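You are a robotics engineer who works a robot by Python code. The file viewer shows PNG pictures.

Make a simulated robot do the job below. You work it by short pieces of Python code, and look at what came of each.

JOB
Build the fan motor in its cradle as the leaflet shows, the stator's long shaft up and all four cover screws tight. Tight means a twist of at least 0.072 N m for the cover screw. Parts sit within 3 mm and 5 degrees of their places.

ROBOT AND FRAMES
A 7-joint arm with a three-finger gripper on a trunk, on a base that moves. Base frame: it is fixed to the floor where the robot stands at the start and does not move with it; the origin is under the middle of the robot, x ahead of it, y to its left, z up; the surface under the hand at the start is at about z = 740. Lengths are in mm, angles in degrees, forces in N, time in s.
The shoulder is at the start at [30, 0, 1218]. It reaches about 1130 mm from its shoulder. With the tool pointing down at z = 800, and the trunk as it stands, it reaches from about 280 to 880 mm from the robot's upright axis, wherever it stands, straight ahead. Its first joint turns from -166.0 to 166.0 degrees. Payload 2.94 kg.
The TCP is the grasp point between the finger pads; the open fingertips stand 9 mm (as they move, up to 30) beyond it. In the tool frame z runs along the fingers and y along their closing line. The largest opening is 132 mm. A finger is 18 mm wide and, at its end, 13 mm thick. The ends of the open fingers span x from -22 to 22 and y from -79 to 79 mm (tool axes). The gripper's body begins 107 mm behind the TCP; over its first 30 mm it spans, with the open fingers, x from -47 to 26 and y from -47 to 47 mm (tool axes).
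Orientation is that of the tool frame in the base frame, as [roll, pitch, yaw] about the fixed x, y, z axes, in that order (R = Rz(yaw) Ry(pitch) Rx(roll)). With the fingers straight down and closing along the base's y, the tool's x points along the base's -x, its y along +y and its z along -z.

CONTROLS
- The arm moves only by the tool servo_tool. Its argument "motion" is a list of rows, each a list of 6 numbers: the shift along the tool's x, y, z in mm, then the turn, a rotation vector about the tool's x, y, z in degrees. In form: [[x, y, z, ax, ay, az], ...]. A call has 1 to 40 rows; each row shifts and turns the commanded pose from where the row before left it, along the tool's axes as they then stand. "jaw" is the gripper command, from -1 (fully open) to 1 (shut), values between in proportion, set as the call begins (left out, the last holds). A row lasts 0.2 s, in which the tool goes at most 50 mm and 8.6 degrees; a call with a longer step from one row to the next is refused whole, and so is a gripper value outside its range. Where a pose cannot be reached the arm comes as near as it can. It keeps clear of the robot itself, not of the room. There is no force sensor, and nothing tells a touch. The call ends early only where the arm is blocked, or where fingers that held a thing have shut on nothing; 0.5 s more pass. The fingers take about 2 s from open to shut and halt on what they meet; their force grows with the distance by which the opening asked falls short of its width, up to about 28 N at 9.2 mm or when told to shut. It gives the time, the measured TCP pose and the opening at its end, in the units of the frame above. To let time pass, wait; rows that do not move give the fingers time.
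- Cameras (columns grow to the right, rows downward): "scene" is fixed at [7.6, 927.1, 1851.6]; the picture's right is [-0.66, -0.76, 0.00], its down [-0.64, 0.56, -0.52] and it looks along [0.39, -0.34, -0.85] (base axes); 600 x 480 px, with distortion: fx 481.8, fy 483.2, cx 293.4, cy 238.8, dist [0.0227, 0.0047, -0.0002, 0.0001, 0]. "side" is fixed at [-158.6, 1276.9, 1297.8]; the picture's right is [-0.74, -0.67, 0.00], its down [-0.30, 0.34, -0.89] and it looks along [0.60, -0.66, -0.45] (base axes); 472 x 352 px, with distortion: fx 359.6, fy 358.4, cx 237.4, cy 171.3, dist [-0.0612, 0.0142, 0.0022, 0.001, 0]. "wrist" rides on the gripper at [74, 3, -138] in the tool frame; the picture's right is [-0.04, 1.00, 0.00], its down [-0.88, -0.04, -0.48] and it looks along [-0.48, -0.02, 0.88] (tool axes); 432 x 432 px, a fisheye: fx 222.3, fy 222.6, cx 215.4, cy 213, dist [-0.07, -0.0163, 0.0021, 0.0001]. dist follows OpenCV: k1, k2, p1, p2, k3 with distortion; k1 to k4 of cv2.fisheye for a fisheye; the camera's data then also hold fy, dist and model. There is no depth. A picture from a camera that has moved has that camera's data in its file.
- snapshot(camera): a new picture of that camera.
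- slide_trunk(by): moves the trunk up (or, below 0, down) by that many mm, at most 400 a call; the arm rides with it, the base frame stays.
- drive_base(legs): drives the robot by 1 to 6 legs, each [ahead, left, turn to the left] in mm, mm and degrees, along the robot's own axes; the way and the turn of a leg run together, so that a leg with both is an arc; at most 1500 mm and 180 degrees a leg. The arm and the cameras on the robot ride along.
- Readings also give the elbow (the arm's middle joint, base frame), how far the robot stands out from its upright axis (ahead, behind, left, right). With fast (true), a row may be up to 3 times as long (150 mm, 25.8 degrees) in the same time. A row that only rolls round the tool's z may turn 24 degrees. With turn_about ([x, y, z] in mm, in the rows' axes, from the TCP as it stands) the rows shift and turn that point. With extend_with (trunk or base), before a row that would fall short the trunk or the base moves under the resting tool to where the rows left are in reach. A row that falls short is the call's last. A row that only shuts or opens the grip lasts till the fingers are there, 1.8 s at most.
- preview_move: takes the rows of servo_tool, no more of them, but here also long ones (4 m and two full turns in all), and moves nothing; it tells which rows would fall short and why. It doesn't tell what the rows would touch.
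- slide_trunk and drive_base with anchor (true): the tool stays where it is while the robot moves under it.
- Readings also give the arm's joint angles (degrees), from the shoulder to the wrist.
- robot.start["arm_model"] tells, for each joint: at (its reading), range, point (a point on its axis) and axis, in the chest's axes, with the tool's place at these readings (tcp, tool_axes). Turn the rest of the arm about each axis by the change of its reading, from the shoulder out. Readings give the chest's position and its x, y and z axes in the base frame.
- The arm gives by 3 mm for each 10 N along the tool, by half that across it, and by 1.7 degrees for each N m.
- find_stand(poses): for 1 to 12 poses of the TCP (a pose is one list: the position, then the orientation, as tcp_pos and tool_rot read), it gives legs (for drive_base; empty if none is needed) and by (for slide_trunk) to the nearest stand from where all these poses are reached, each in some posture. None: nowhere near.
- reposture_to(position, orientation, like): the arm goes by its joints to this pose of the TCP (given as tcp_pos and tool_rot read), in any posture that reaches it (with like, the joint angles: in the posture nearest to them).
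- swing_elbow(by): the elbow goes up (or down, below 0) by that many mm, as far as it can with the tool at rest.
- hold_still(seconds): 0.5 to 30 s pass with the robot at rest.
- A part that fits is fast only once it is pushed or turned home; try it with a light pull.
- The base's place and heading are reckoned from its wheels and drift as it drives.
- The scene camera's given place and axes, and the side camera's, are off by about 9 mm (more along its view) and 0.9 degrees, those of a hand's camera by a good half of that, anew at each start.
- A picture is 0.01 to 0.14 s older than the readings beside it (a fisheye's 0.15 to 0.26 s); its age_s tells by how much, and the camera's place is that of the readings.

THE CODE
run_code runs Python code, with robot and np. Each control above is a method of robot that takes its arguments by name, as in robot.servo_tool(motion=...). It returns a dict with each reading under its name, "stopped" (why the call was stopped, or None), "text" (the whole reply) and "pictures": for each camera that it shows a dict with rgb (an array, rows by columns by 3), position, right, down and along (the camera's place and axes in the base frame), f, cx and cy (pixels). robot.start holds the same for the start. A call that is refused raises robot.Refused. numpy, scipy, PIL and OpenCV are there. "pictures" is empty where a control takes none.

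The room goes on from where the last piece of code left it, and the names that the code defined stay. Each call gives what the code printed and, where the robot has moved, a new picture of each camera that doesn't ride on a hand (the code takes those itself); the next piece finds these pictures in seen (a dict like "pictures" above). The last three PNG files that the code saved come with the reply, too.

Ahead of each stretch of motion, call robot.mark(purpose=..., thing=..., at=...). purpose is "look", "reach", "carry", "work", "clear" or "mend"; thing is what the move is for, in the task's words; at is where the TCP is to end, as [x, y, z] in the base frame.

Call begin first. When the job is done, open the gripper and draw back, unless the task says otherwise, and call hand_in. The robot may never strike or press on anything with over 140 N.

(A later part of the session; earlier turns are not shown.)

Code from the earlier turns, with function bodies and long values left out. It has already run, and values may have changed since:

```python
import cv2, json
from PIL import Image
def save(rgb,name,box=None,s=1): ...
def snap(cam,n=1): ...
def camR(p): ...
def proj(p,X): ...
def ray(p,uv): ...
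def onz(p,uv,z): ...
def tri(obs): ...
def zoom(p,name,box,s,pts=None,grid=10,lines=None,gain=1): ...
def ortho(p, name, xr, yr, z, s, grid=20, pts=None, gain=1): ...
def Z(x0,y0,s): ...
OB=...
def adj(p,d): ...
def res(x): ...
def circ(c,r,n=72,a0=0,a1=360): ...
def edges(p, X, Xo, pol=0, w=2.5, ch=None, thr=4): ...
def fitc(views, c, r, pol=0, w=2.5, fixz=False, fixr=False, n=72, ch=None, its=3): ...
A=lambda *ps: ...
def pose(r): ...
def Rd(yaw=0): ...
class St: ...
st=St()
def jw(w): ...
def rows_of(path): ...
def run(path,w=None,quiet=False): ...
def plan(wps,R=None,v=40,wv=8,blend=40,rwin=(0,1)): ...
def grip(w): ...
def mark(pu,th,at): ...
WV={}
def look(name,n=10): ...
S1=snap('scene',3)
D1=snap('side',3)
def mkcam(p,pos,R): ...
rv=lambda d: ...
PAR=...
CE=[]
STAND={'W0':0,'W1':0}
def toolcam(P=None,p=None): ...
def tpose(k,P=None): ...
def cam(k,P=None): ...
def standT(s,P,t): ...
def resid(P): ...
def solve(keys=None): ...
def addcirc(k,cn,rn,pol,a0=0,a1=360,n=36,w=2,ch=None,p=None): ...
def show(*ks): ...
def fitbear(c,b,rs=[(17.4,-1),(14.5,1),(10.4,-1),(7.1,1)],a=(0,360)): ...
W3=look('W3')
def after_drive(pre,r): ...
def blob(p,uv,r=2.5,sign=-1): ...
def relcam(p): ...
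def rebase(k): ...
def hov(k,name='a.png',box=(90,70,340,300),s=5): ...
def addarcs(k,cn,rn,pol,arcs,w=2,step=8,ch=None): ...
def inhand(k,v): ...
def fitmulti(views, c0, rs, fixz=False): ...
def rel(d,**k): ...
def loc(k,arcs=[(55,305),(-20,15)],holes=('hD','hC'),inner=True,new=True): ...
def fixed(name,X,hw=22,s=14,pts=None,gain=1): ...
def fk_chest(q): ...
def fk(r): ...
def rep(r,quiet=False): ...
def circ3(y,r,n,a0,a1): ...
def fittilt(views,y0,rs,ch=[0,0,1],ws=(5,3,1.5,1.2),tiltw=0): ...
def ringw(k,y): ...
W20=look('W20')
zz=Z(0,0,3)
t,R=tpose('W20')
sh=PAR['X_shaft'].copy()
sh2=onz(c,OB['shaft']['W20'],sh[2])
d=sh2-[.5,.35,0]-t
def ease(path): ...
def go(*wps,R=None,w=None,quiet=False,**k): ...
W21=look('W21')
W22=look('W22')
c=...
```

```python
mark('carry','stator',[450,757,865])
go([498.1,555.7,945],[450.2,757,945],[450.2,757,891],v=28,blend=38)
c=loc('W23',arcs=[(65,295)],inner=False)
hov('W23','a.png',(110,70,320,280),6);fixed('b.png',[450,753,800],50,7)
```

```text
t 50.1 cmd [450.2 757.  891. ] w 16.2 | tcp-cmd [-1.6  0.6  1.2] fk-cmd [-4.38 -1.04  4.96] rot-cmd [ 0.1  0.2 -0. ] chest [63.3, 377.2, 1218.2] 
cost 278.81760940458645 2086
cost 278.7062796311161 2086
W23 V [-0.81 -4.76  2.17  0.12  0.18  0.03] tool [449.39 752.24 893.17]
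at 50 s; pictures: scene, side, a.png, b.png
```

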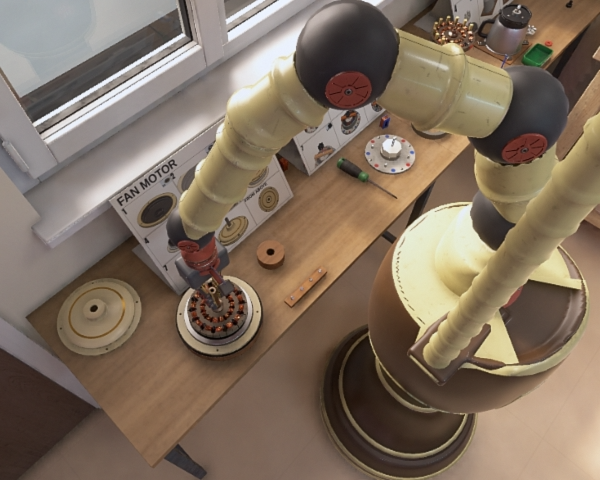

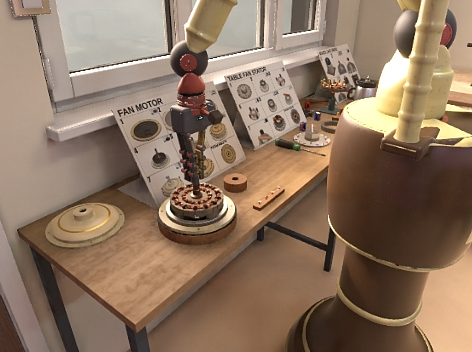

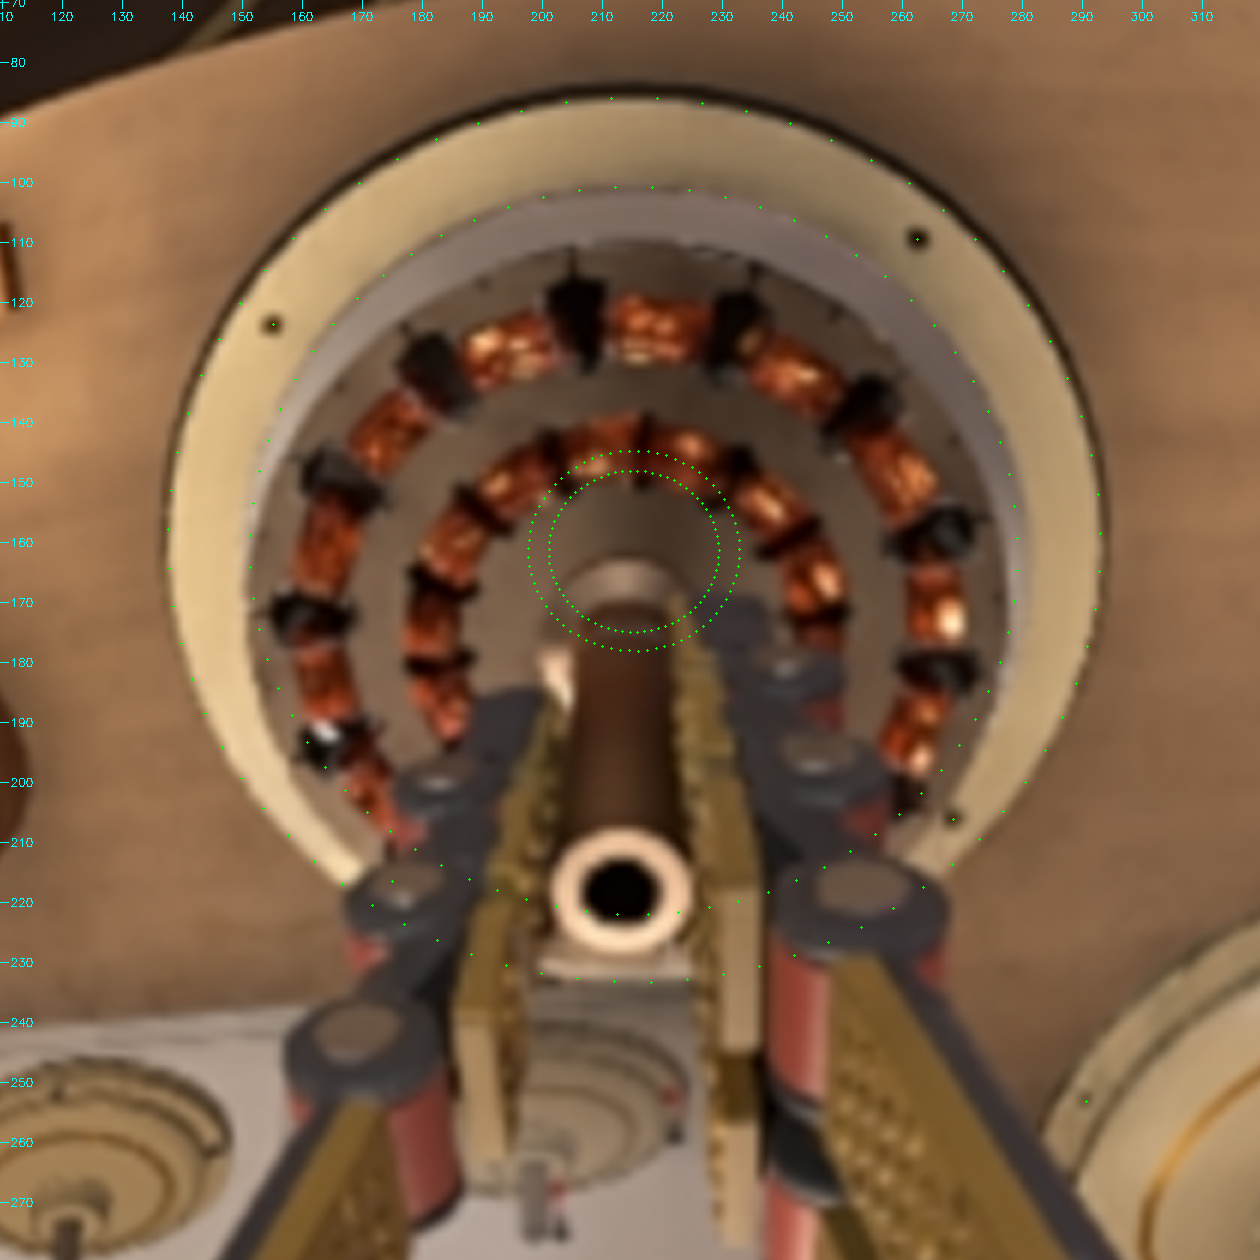

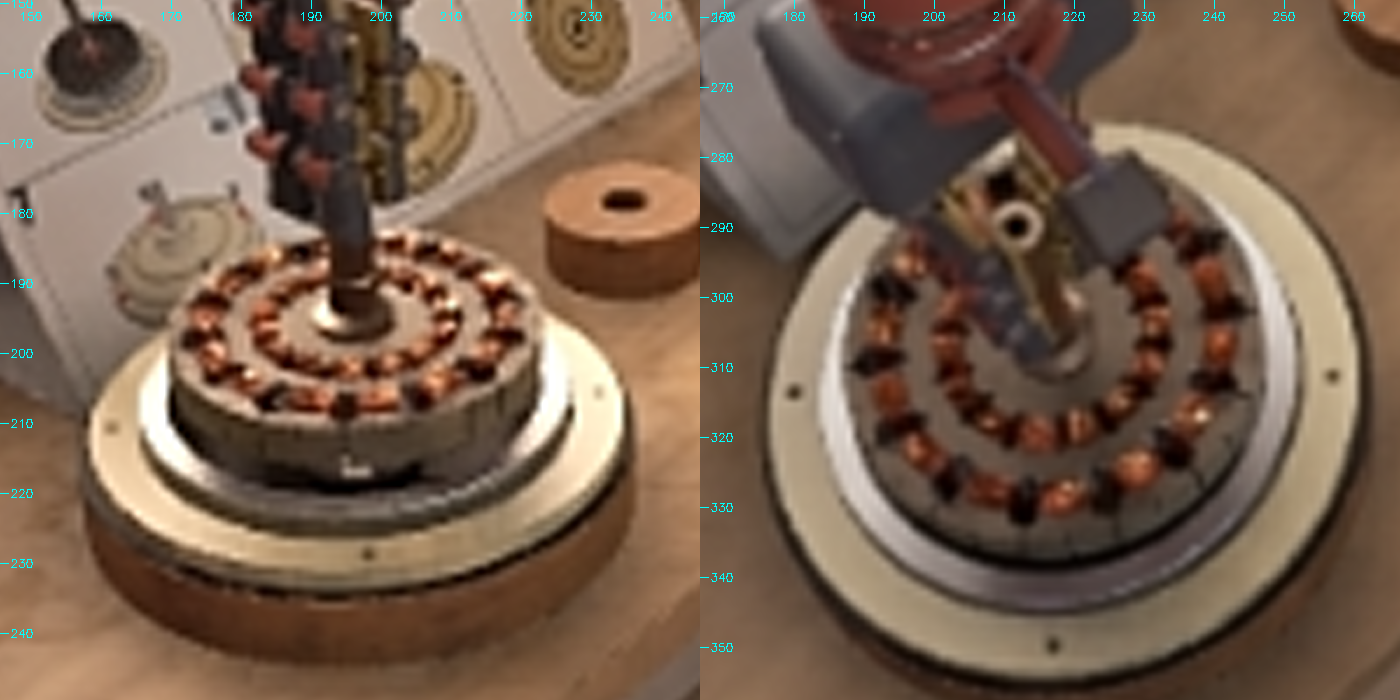

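```python
W23=WV['W23'];c=relcam(W23)
top=fitc(A(c),[.5,0,12.4],4.4,1,fixz=True)[0];stk=fitc([(c,90,290)],[.5,0,-80.5],69.5,1,fixz=True,w=1.5)[0];print(top,stk)
# shift of the coils in the picture since the grip
g=lambda p:p['rgb'].astype(np.float32)[115:165,165:265,0]-p['rgb'].astype(np.float32)[115:165,165:265,2]
print(cv2.phaseCorrelate(g(W22),g(W23),cv2.createHanningWindow((100,50),cv2.CV_32F)))
T=inhand('W23',top[:3]);K=inhand('W23',stk[:3]);print(T,K,PAR['X_bs'],PAR['X_fl'])
print('scene top',onz(st.S,blob(st.S,(211.7,289.8),2.6),T[2]))
print(fitc([(st.S,60,250)],K-[0,0,18],69,1,fixz=True,w=1.5)[:2])
```

```text
[-0.64  0.68 12.4   4.56] [  0.56   0.11 -80.5   69.44]
((-0.3377016945013054, 0.989490348843244), 0.6013999439239502)
[448.79 752.94 905.57] [449.71 752.23 812.67] [450.58 753.05 757.7 ] [450.32 753.1  774.94]
scene top [447.71 753.46 905.57]
(array([447.22, 754.57, 794.67,  69.38]), np.float64(0.08941032544950253))
at 50 s; pictures: none, as the robot has not moved
```

```python
W23b=snap('wrist',25)
Image.fromarray(np.vstack([zoom(p,None,(140,100,290,200),7,gain=1.3,pts=proj(relcam(W22),circ([.3,.15,-80.5],69.5,36))) for p in (W22,W23b)])).save('a.png')
def shift(a,b,box,f=lambda im:im[...,0]-im[...,2]):
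    A_=cv2.GaussianBlur(f(a['rgb'].astype(np.float32)),(0,0),.8);B_=cv2.GaussianBlur(f(b['rgb'].astype(np.float32)),(0,0),.8);x0,y0,x1,y1=box
    M=np.array([[1,0,x0],[0,1,y0]],np.float32);cc,M=cv2.findTransformECC(A_[y0:y1,x0:x1].copy(),B_,M,cv2.MOTION_TRANSLATION,(3,100,1e-5),None,1);return M[:,2]-[x0,y0],round(cc,2)
for box in [(175,138,200,185),(195,138,240,155),(185,116,250,138),(158,135,185,195),(250,135,274,195),(203,209,224,229),(168,208,188,228),(238,208,268,228)]: print(box,shift(W22,W23b,box))
K2=np.array([449.7,752.4,810.5])
fixed('b.png',[450,753,800],36,10,np.vstack([circ(K2,69,36),circ(K2-[0,0,20],69,18,50,240),circ(K2+[0,0,93],8.1,12),circ([450.3,753.3,785.5],80.2,18,50,240)]))
```

```text
(175, 138, 200, 185) (array([0.06, 0.69]), 0.93)
(195, 138, 240, 155) (array([-0.2 ,  0.62]), 0.84)
(185, 116, 250, 138) (array([-0.57,  0.43]), 0.9)
(158, 135, 185, 195) (array([-0.05,  0.48]), 0.84)
(250, 135, 274, 195) (array([-0.11, -0.23]), 0.93)
(203, 209, 224, 229) (array([ 0.34, -1.47]), 0.93)
(168, 208, 188, 228) (array([-0.02,  0.14]), 0.98)
(238, 208, 268, 228) (array([-0.76,  0.14]), 0.91)
at 50 s; pictures: a.png, b.png
```

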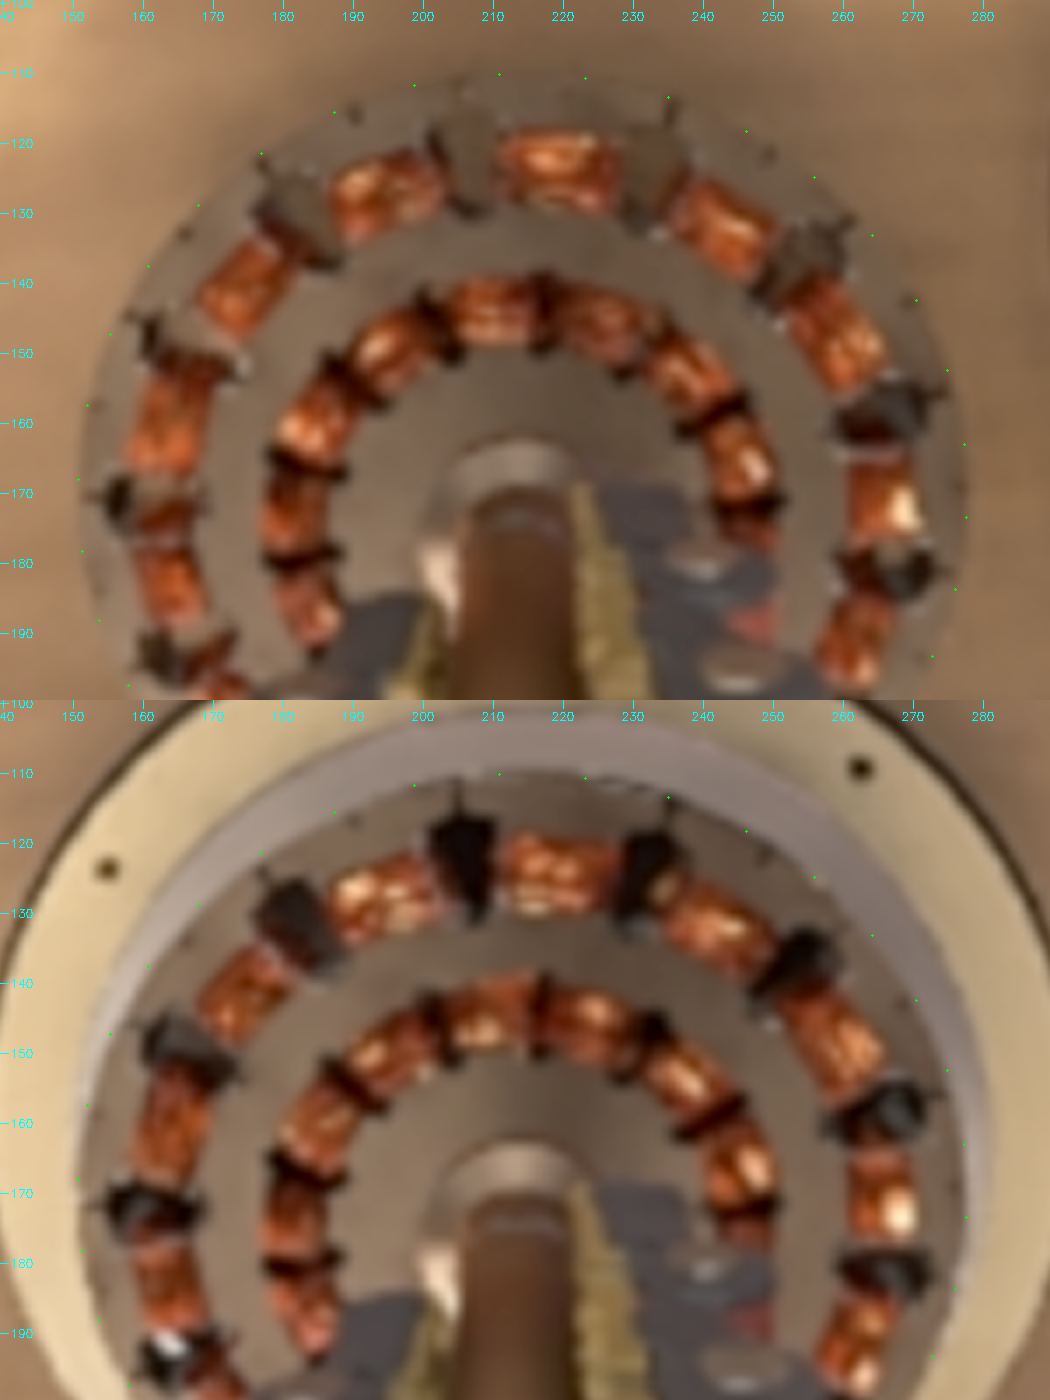

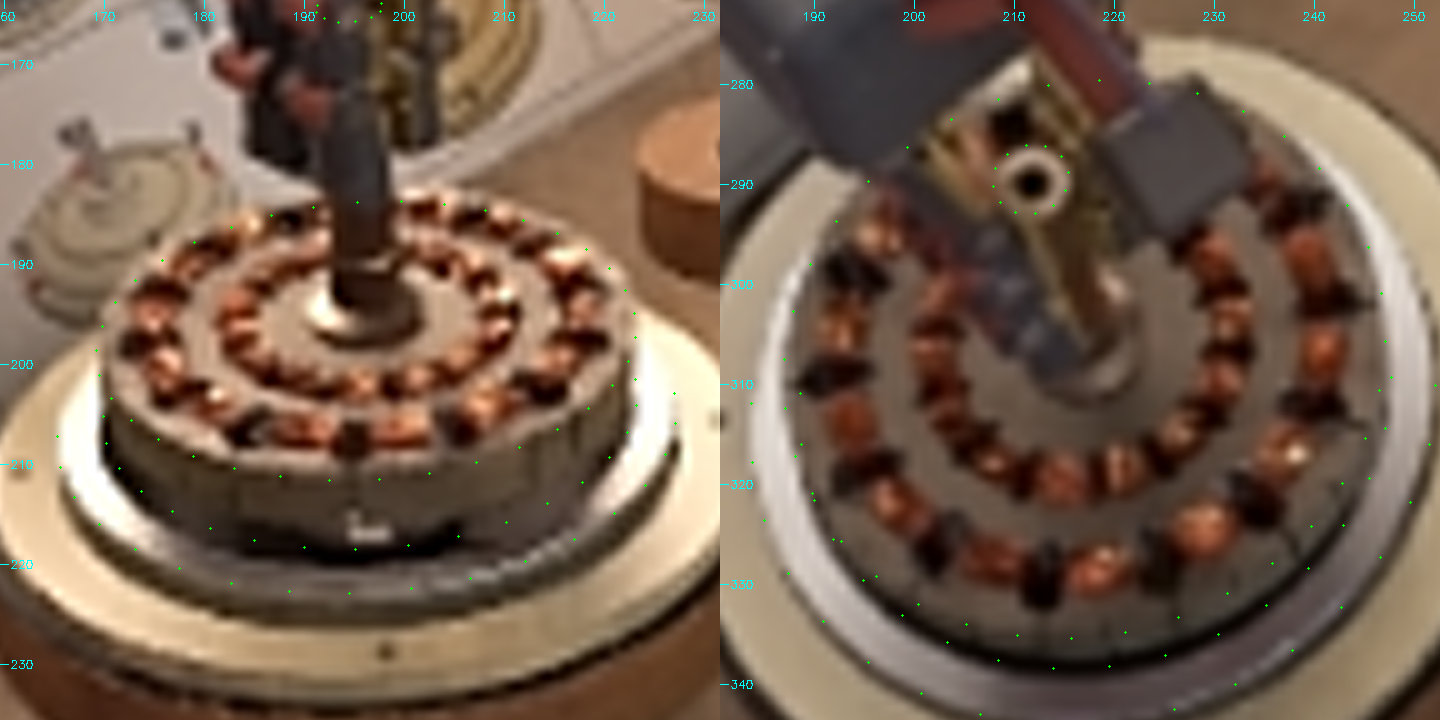

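```python
e0=st.e[2]
for d in ([.7,.6,-10],[0,0,-10]):
    rel(d,v=7)
    if st.e[2]-e0>2.5: break
c=loc('W24',arcs=[(65,295)],inner=False)
W24=WV['W24'];top=fitc(A(relcam(W24)),[.5,0,12.4],4.4,1,fixz=True)[0];print(top,inhand('W24',top[:3]))
zoom(c,'a.png',(110,70,320,280),5);fixed('b.png',[450,753,790],44,8)
```

```text
t 51.3 cmd [450.9 757.6 881. ] w 16.2 | tcp-cmd [-1.3  1.5  1.3] fk-cmd [-3.85 -0.52  5.9 ] rot-cmd [ 0.1  0.2 -0. ] chest [63.4, 377.1, 1218.2] 
t 52.6 cmd [450.9 757.6 871. ] w 16.2 | tcp-cmd [-0.6  0.9  0.9] fk-cmd [-3.88 -0.85  5.69] rot-cmd [ 0.1  0.2 -0. ] chest [63.2, 377.0, 1218.2] 
cost 280.5331688497871 2130
cost 280.7528083060645 2130
W24 V [-0.02 -4.92 -0.35  0.1   0.18 -0.01] tool [450.88 752.68 870.65]
[-0.65  0.74 12.4   4.55] [450.27 753.45 883.05]
at 53 s; pictures: scene, side, a.png, b.png
```

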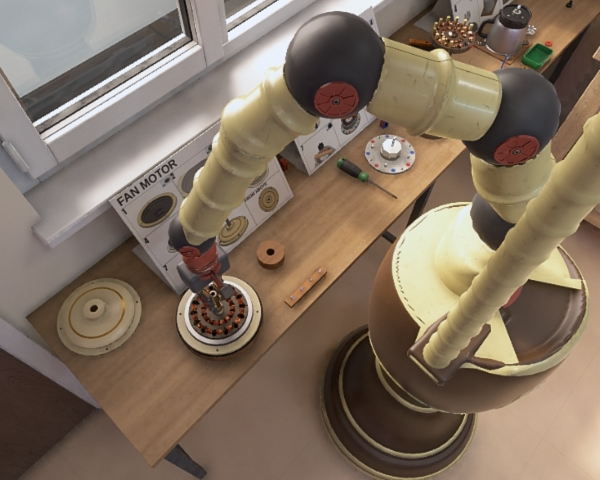

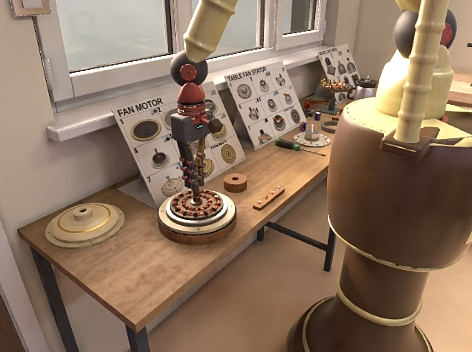

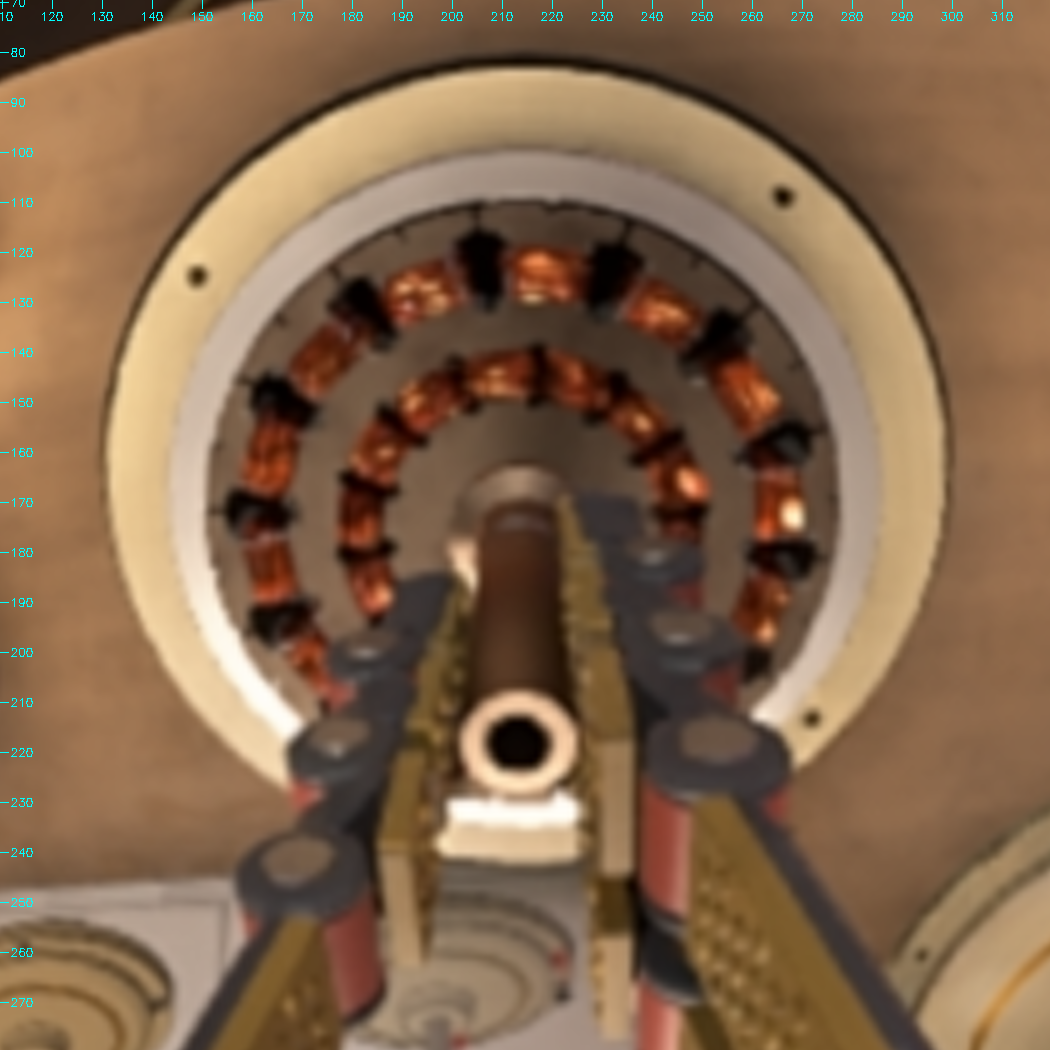

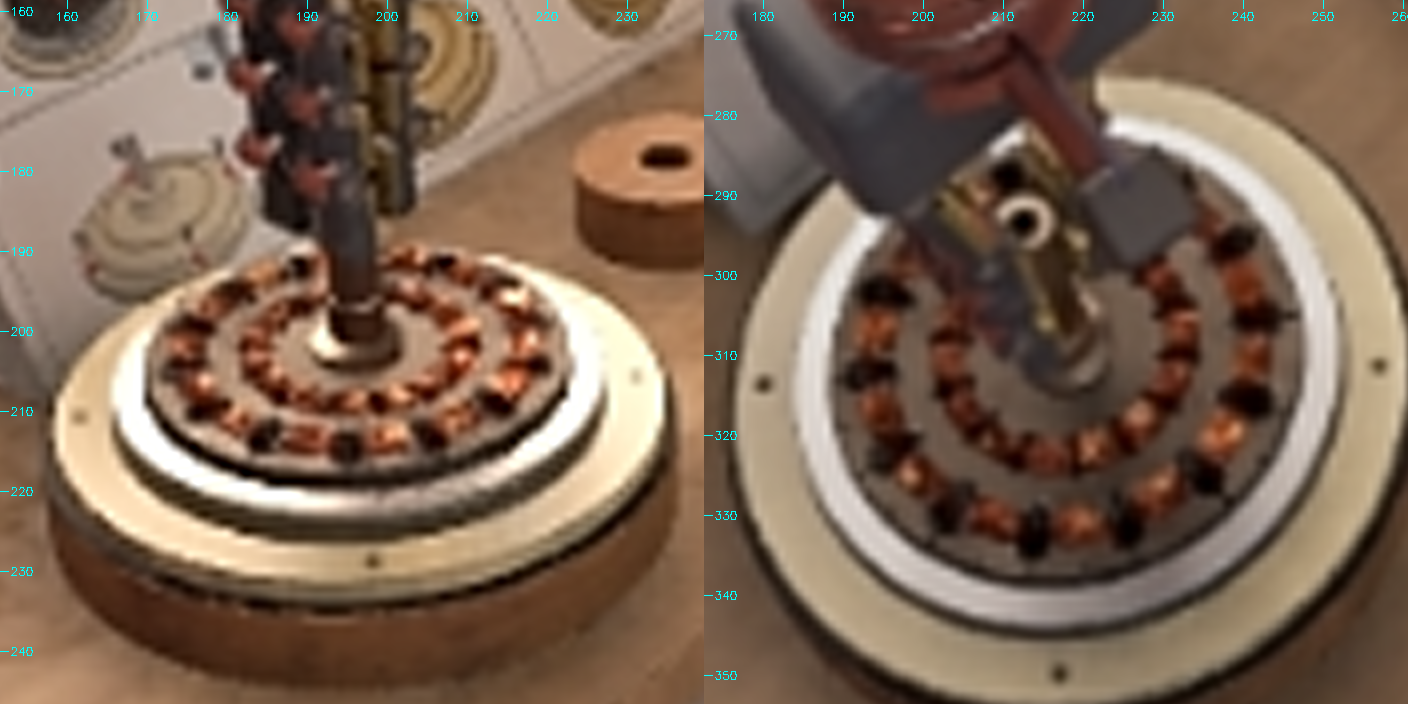

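```python
mark('work','stator',[451,757,861])
rel([-.3,0,-10.5],v=6)
c=loc('W25',arcs=[(65,295)],inner=False)
W25=WV['W25'];top=fitc(A(relcam(W25)),[.5,0,12.4],4.4,1,fixz=True)[0];print(top,inhand('W25',top[:3]))
zoom(c,'a.png',(110,70,320,280),5);fixed('b.png',[450,753,790],44,8)
```

```text
t 53.7 cmd [450.6 757.6 860.5] w 16.2 | tcp-cmd [-0.7  2.3  0.9] fk-cmd [-3.07 -0.01  6.21] rot-cmd [ 0.1  0.2 -0. ] chest [63.4, 377.1, 1218.2] 
cost 283.00930152940214 2174
cost 282.6779558772364 2174
W25 V [ 0.12 -4.36  1.08  0.09  0.15  0.04] tool [450.72 753.24 861.58]
[-0.54  0.72 12.4   4.52] [450.22 753.98 873.98]
at 54 s; pictures: scene, side, a.png, b.png
```

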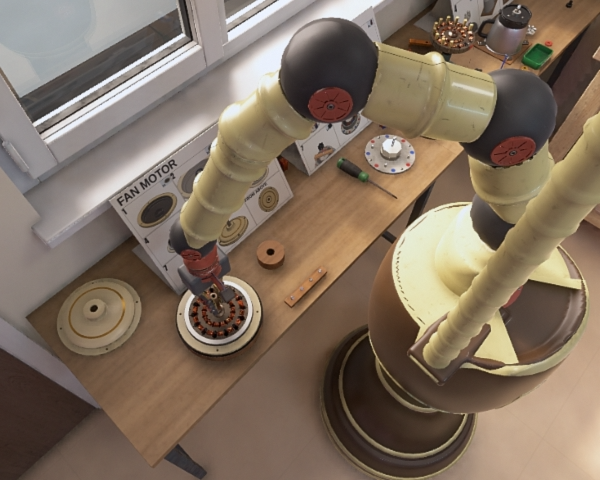

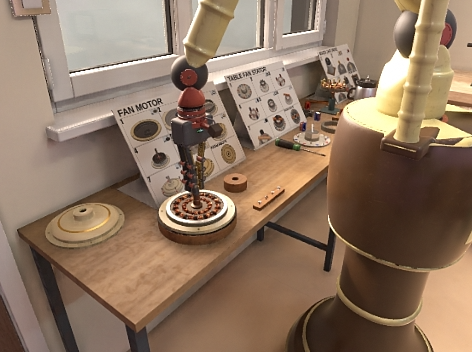

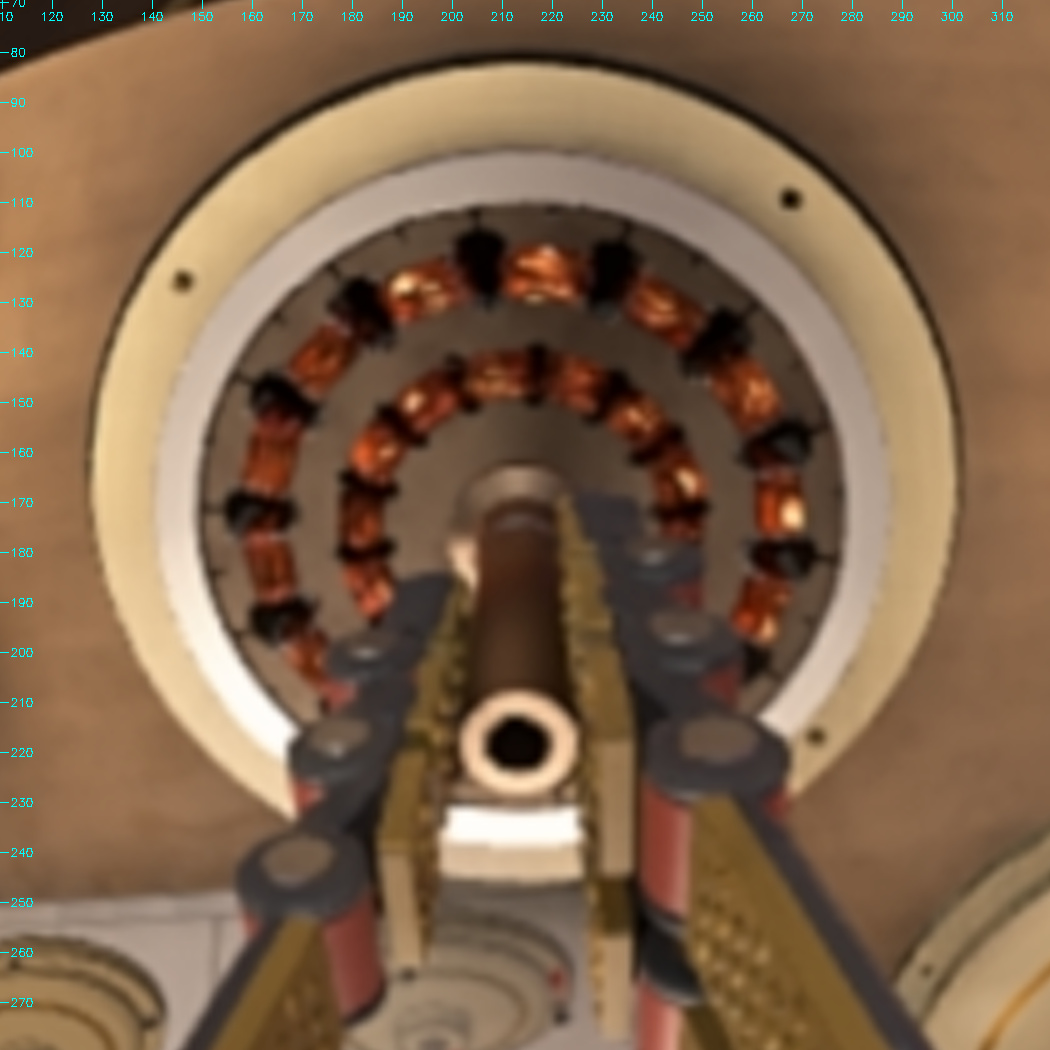

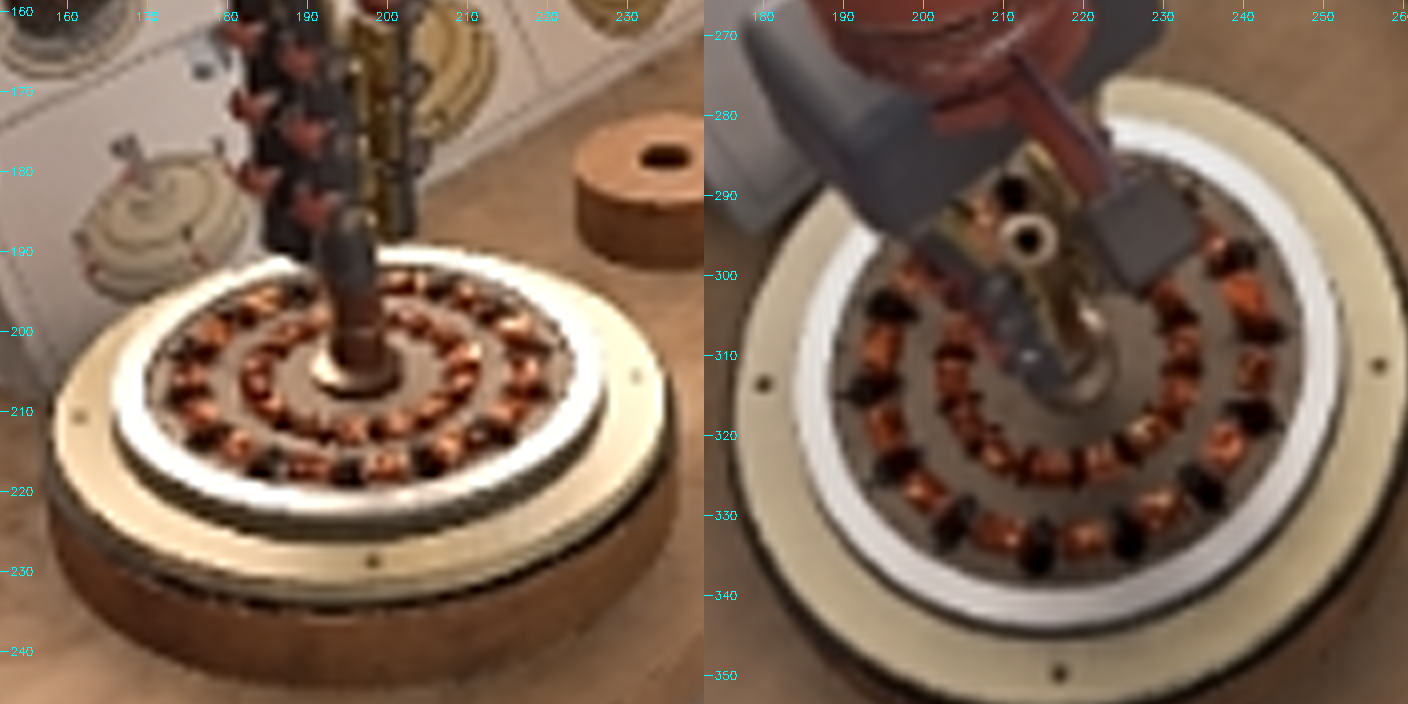

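```python
rel([0,0,-4],v=6)
c=loc('W26',arcs=[(65,295)],inner=False)
top=fitc(A(relcam(WV['W26'])),[.5,0,12.4],4.4,1,fixz=True)[0];print(top,inhand('W26',top[:3]))
fixed('b.png',[450,753,790],44,8)
```

```text
t 54.8 cmd [450.6 757.6 856.5] w 16.2 | tcp-cmd [-0.8  2.3  4.8] fk-cmd [-3.2  -0.9   7.84] rot-cmd [ 0.1  0.1 -0. ] chest [62.9, 376.1, 1217.1] 
cost 284.96993943679223 2218
cost 284.7955270324452 2218
W26 V [-0.12 -4.68  4.85  0.07  0.06  0.02] tool [450.48 752.92 861.35]
[-0.51  0.71 12.4   4.51] [449.98 753.66 873.75]
at 55 s; pictures: scene, side, b.png
```

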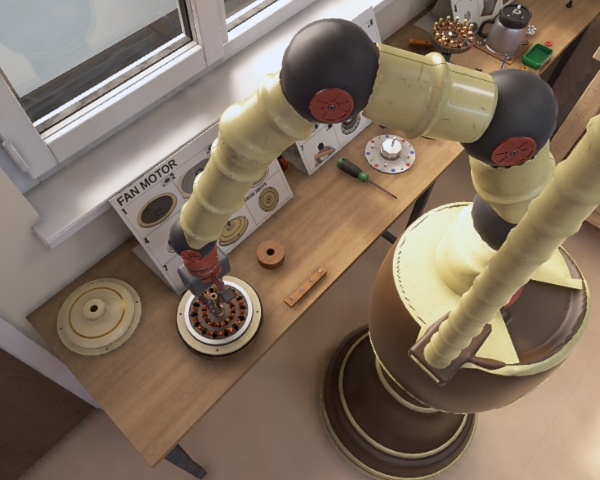

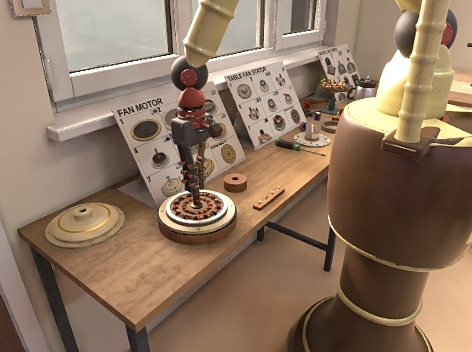

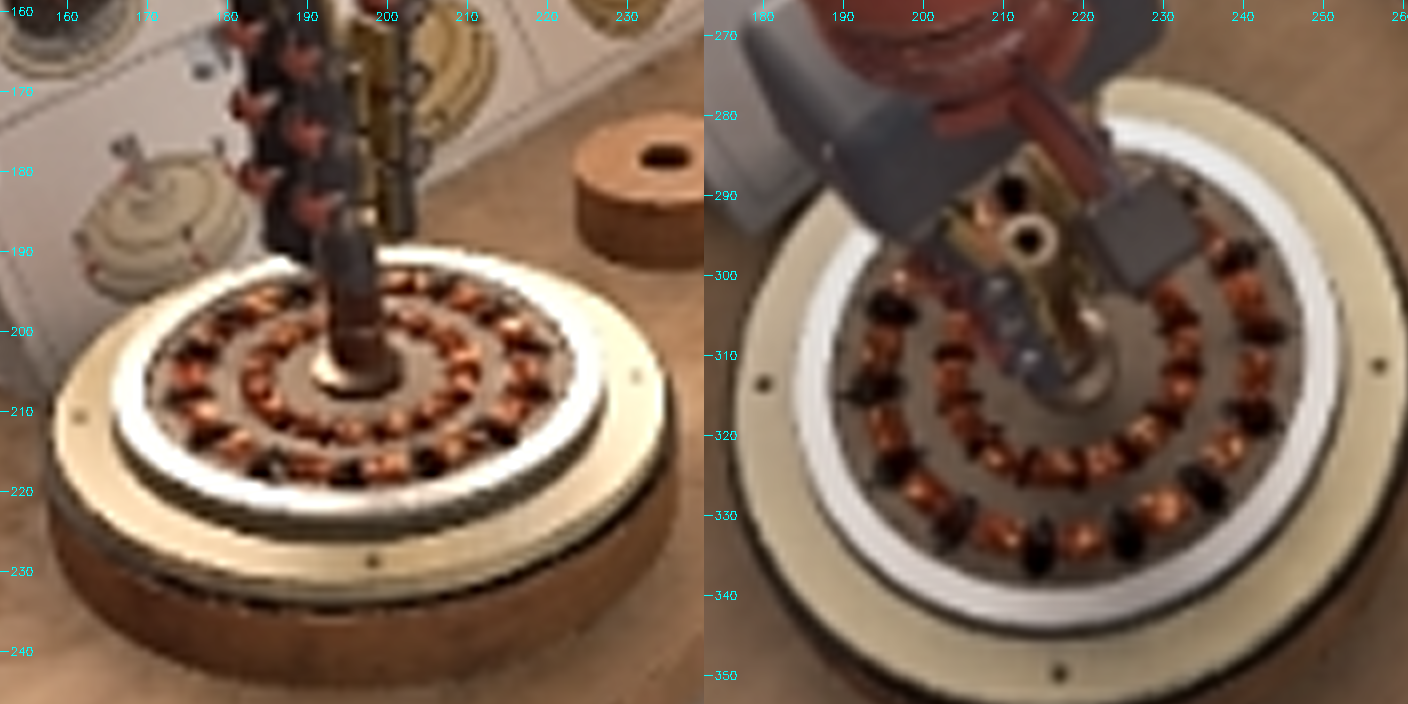

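```python
def drop(*ks):
    for k in ks:
        if k in STAND: STAND.pop(k);CE[:]=[e for e in CE if e[0]!=k];OLD['V_'+k]=PAR.pop('V_'+k)
OLD={};drop('W23','W25','W26');st.last='W24'
show('X_red');Sx=adj(S1,PAR['S']);Dx=adj(D1,PAR['D'])
Image.fromarray(np.hstack([ortho(p,None,(390,600),(-480,-250),745,3) for p in (Sx,Dx)])).save('a.png')
for yaw in (-60,-90):
  for z in (775,):
    path=plan([[450,757,960],[470,-362,960],[470,-362,z]],Rd(yaw),v=50,blend=100)
    print(len(path),robot.preview_move(motion=rows_of(path))['text'])
```

```text
X_red [ 468.65 -364.53  749.16] +- None
29 every row is in reach
29 every row is in reach
at 55 s; pictures: scene, side, a.png
```

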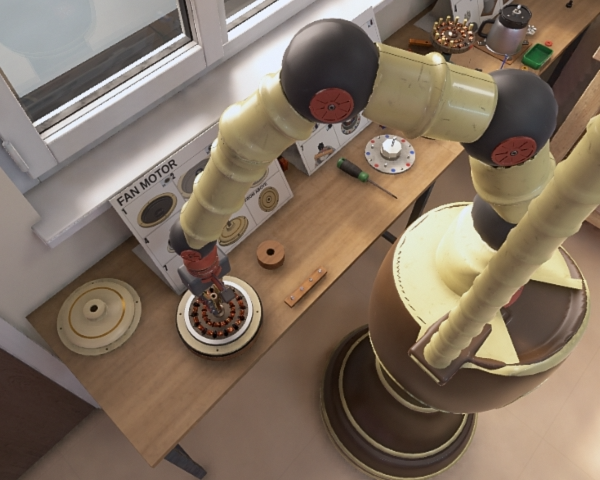

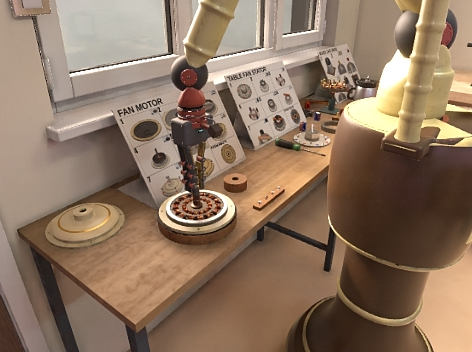

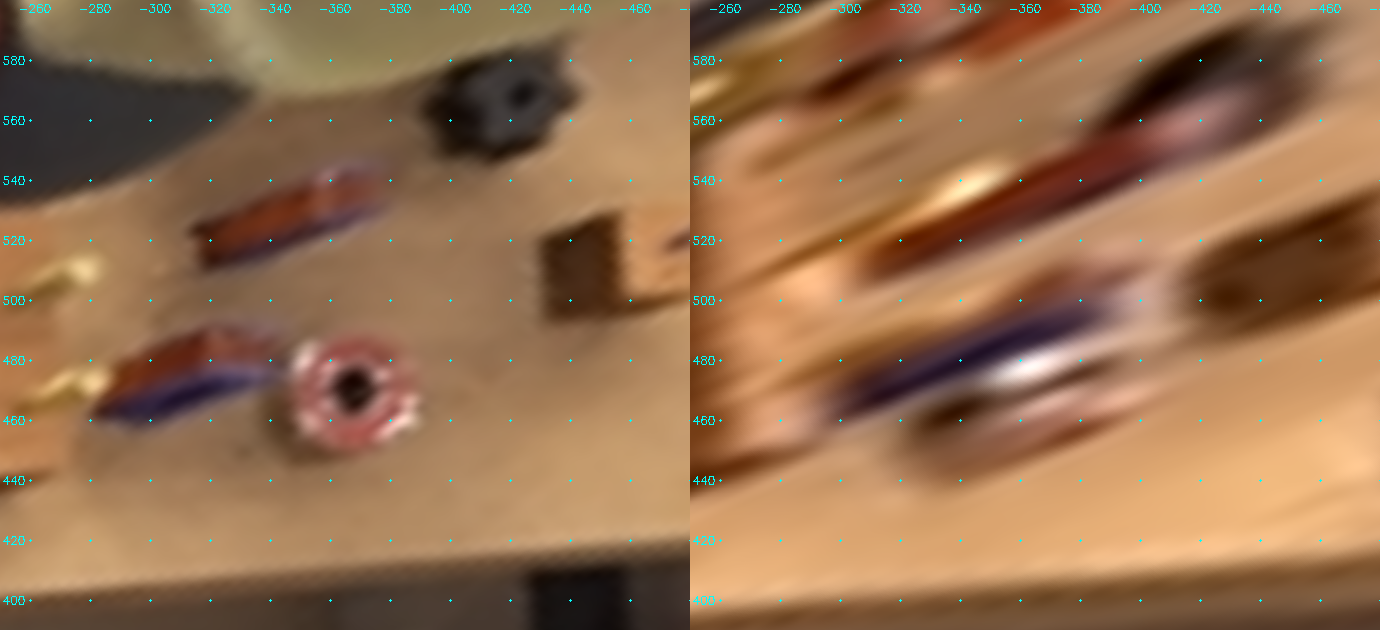

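```python
mark('clear','stator',[451,757,925])
a=st.cp.copy();run([(a+[0,0,2.5],st.cR),(a+[0,0,4],st.cR),(a+[0,0,4],st.cR),(a+[0,0,4],st.cR)],w=56)
assert st.r['gripper_width']>30
mark('reach','red bearing',[469,-362,772])
go([450.6,757.6,955],[465,-360,925],[468,-361,830],R=Rd(),v=46,blend=42)
W27=look('W27');W27['sig']=2.5;STAND['W27']=1;PAR['V_W27']=PAR['V_W14'].copy();c=cam('W27')
zoom(c,'a.png',(0,0,432,432),3,proj(c,np.vstack([circ(PAR['X_red'],20,24),[PAR['X_'+n] for n in OB]])),grid=20)
```

```text
t 55.7 cmd [450.6 757.6 860.5] w 55.1 | tcp-cmd [-0.9  2.1  1. ] fk-cmd [-3.97 -1.    3.96] rot-cmd [ 0.1  0.2 -0. ] chest [62.6, 376.1, 1217.1] 
t 63.1 cmd [ 468. -361.  830.] w 55.1 | tcp-cmd [ 0.9  2.5 -0.8] fk-cmd [-2.56  0.21 -1.95] rot-cmd [0.1 0.  0.1] chest [62.9, 364.1, 1216.3]
at 63 s; pictures: scene, side, a.png
```

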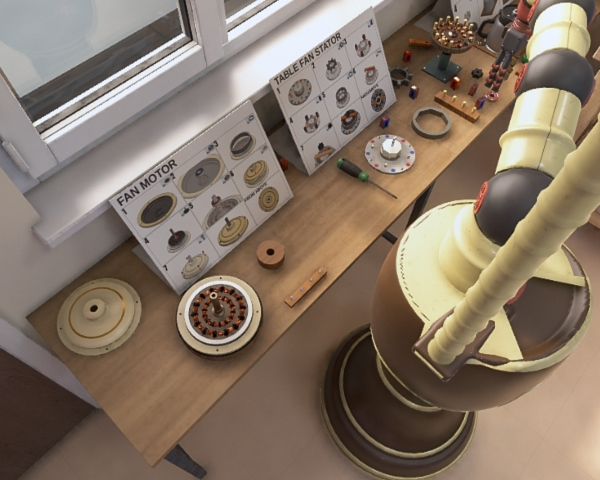

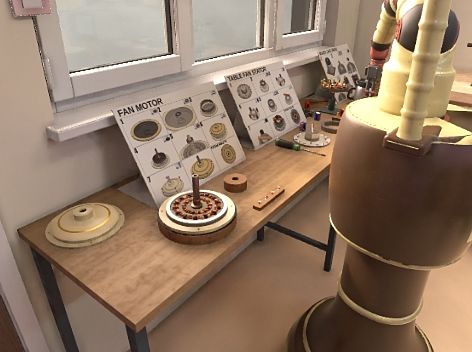

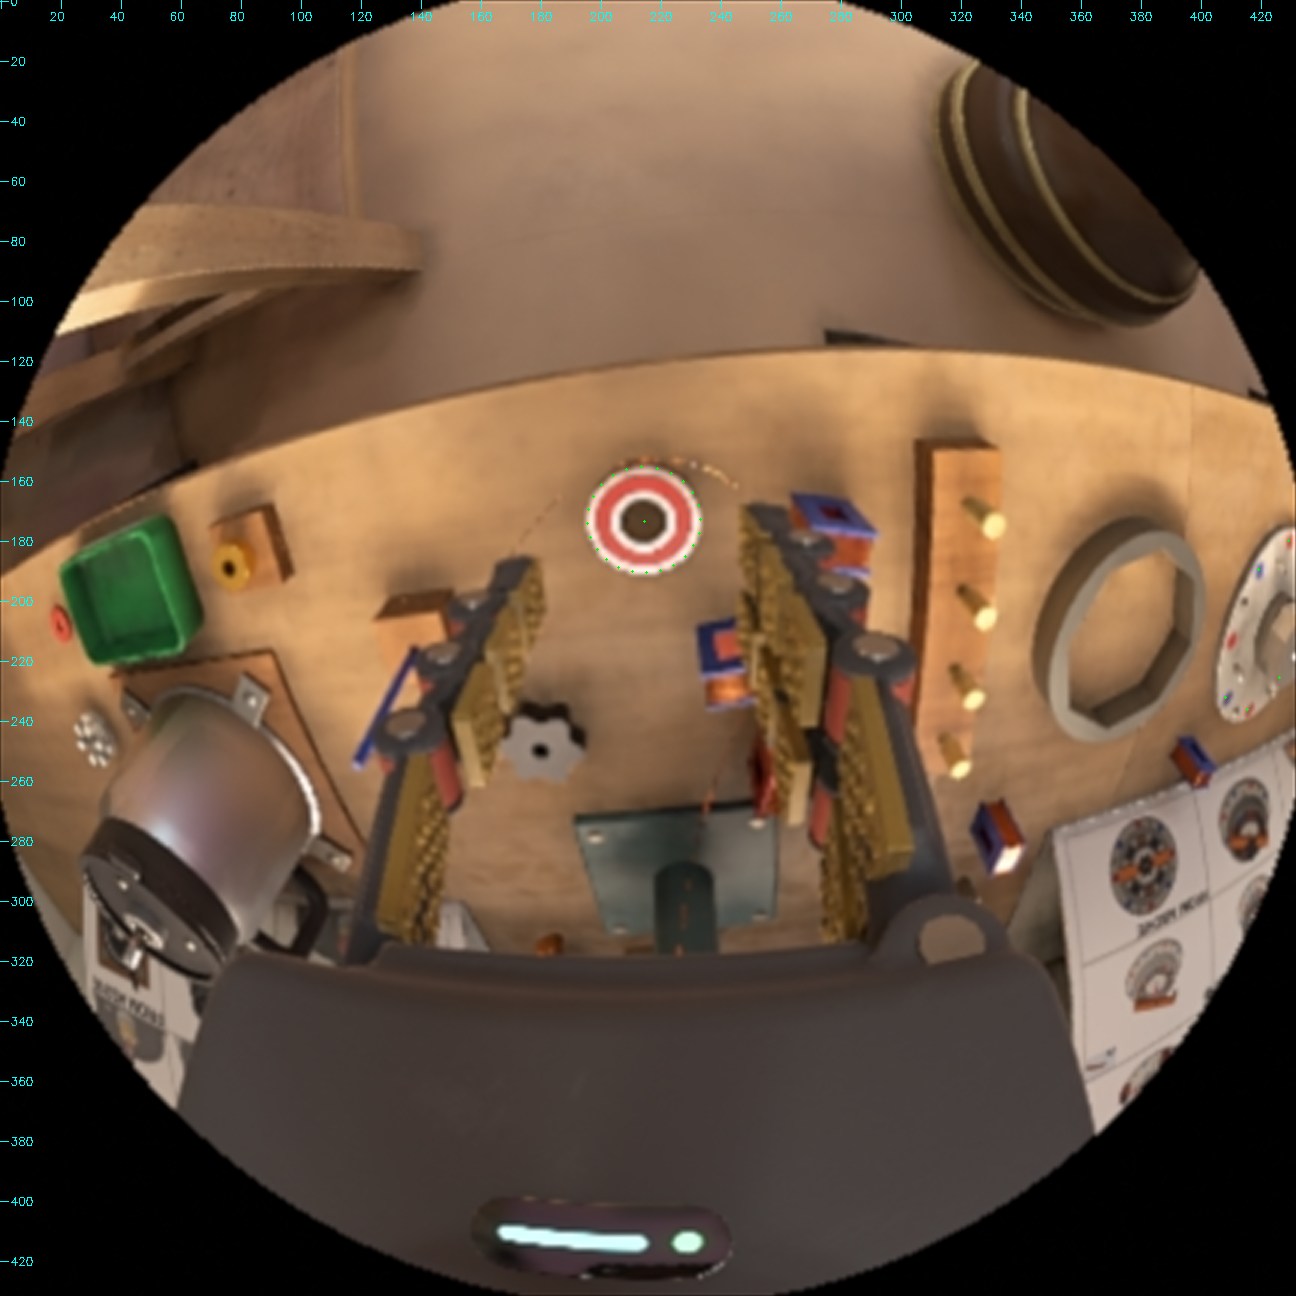

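```python
Wx=snap('wrist',40);zoom(Wx,'a.png',(115,135,285,325),7)
S27=adj(snap('scene',10),PAR['S']);zoom(S27,'b.png',(425,15,535,115),12)
Image.fromarray(np.hstack([zoom(D1,None,(322,75,382,130),12),zoom(W3,None,(0,200,100,310),6)])).save('c.png')
```

```text
at 63 s; pictures: a.png, b.png, c.png
```

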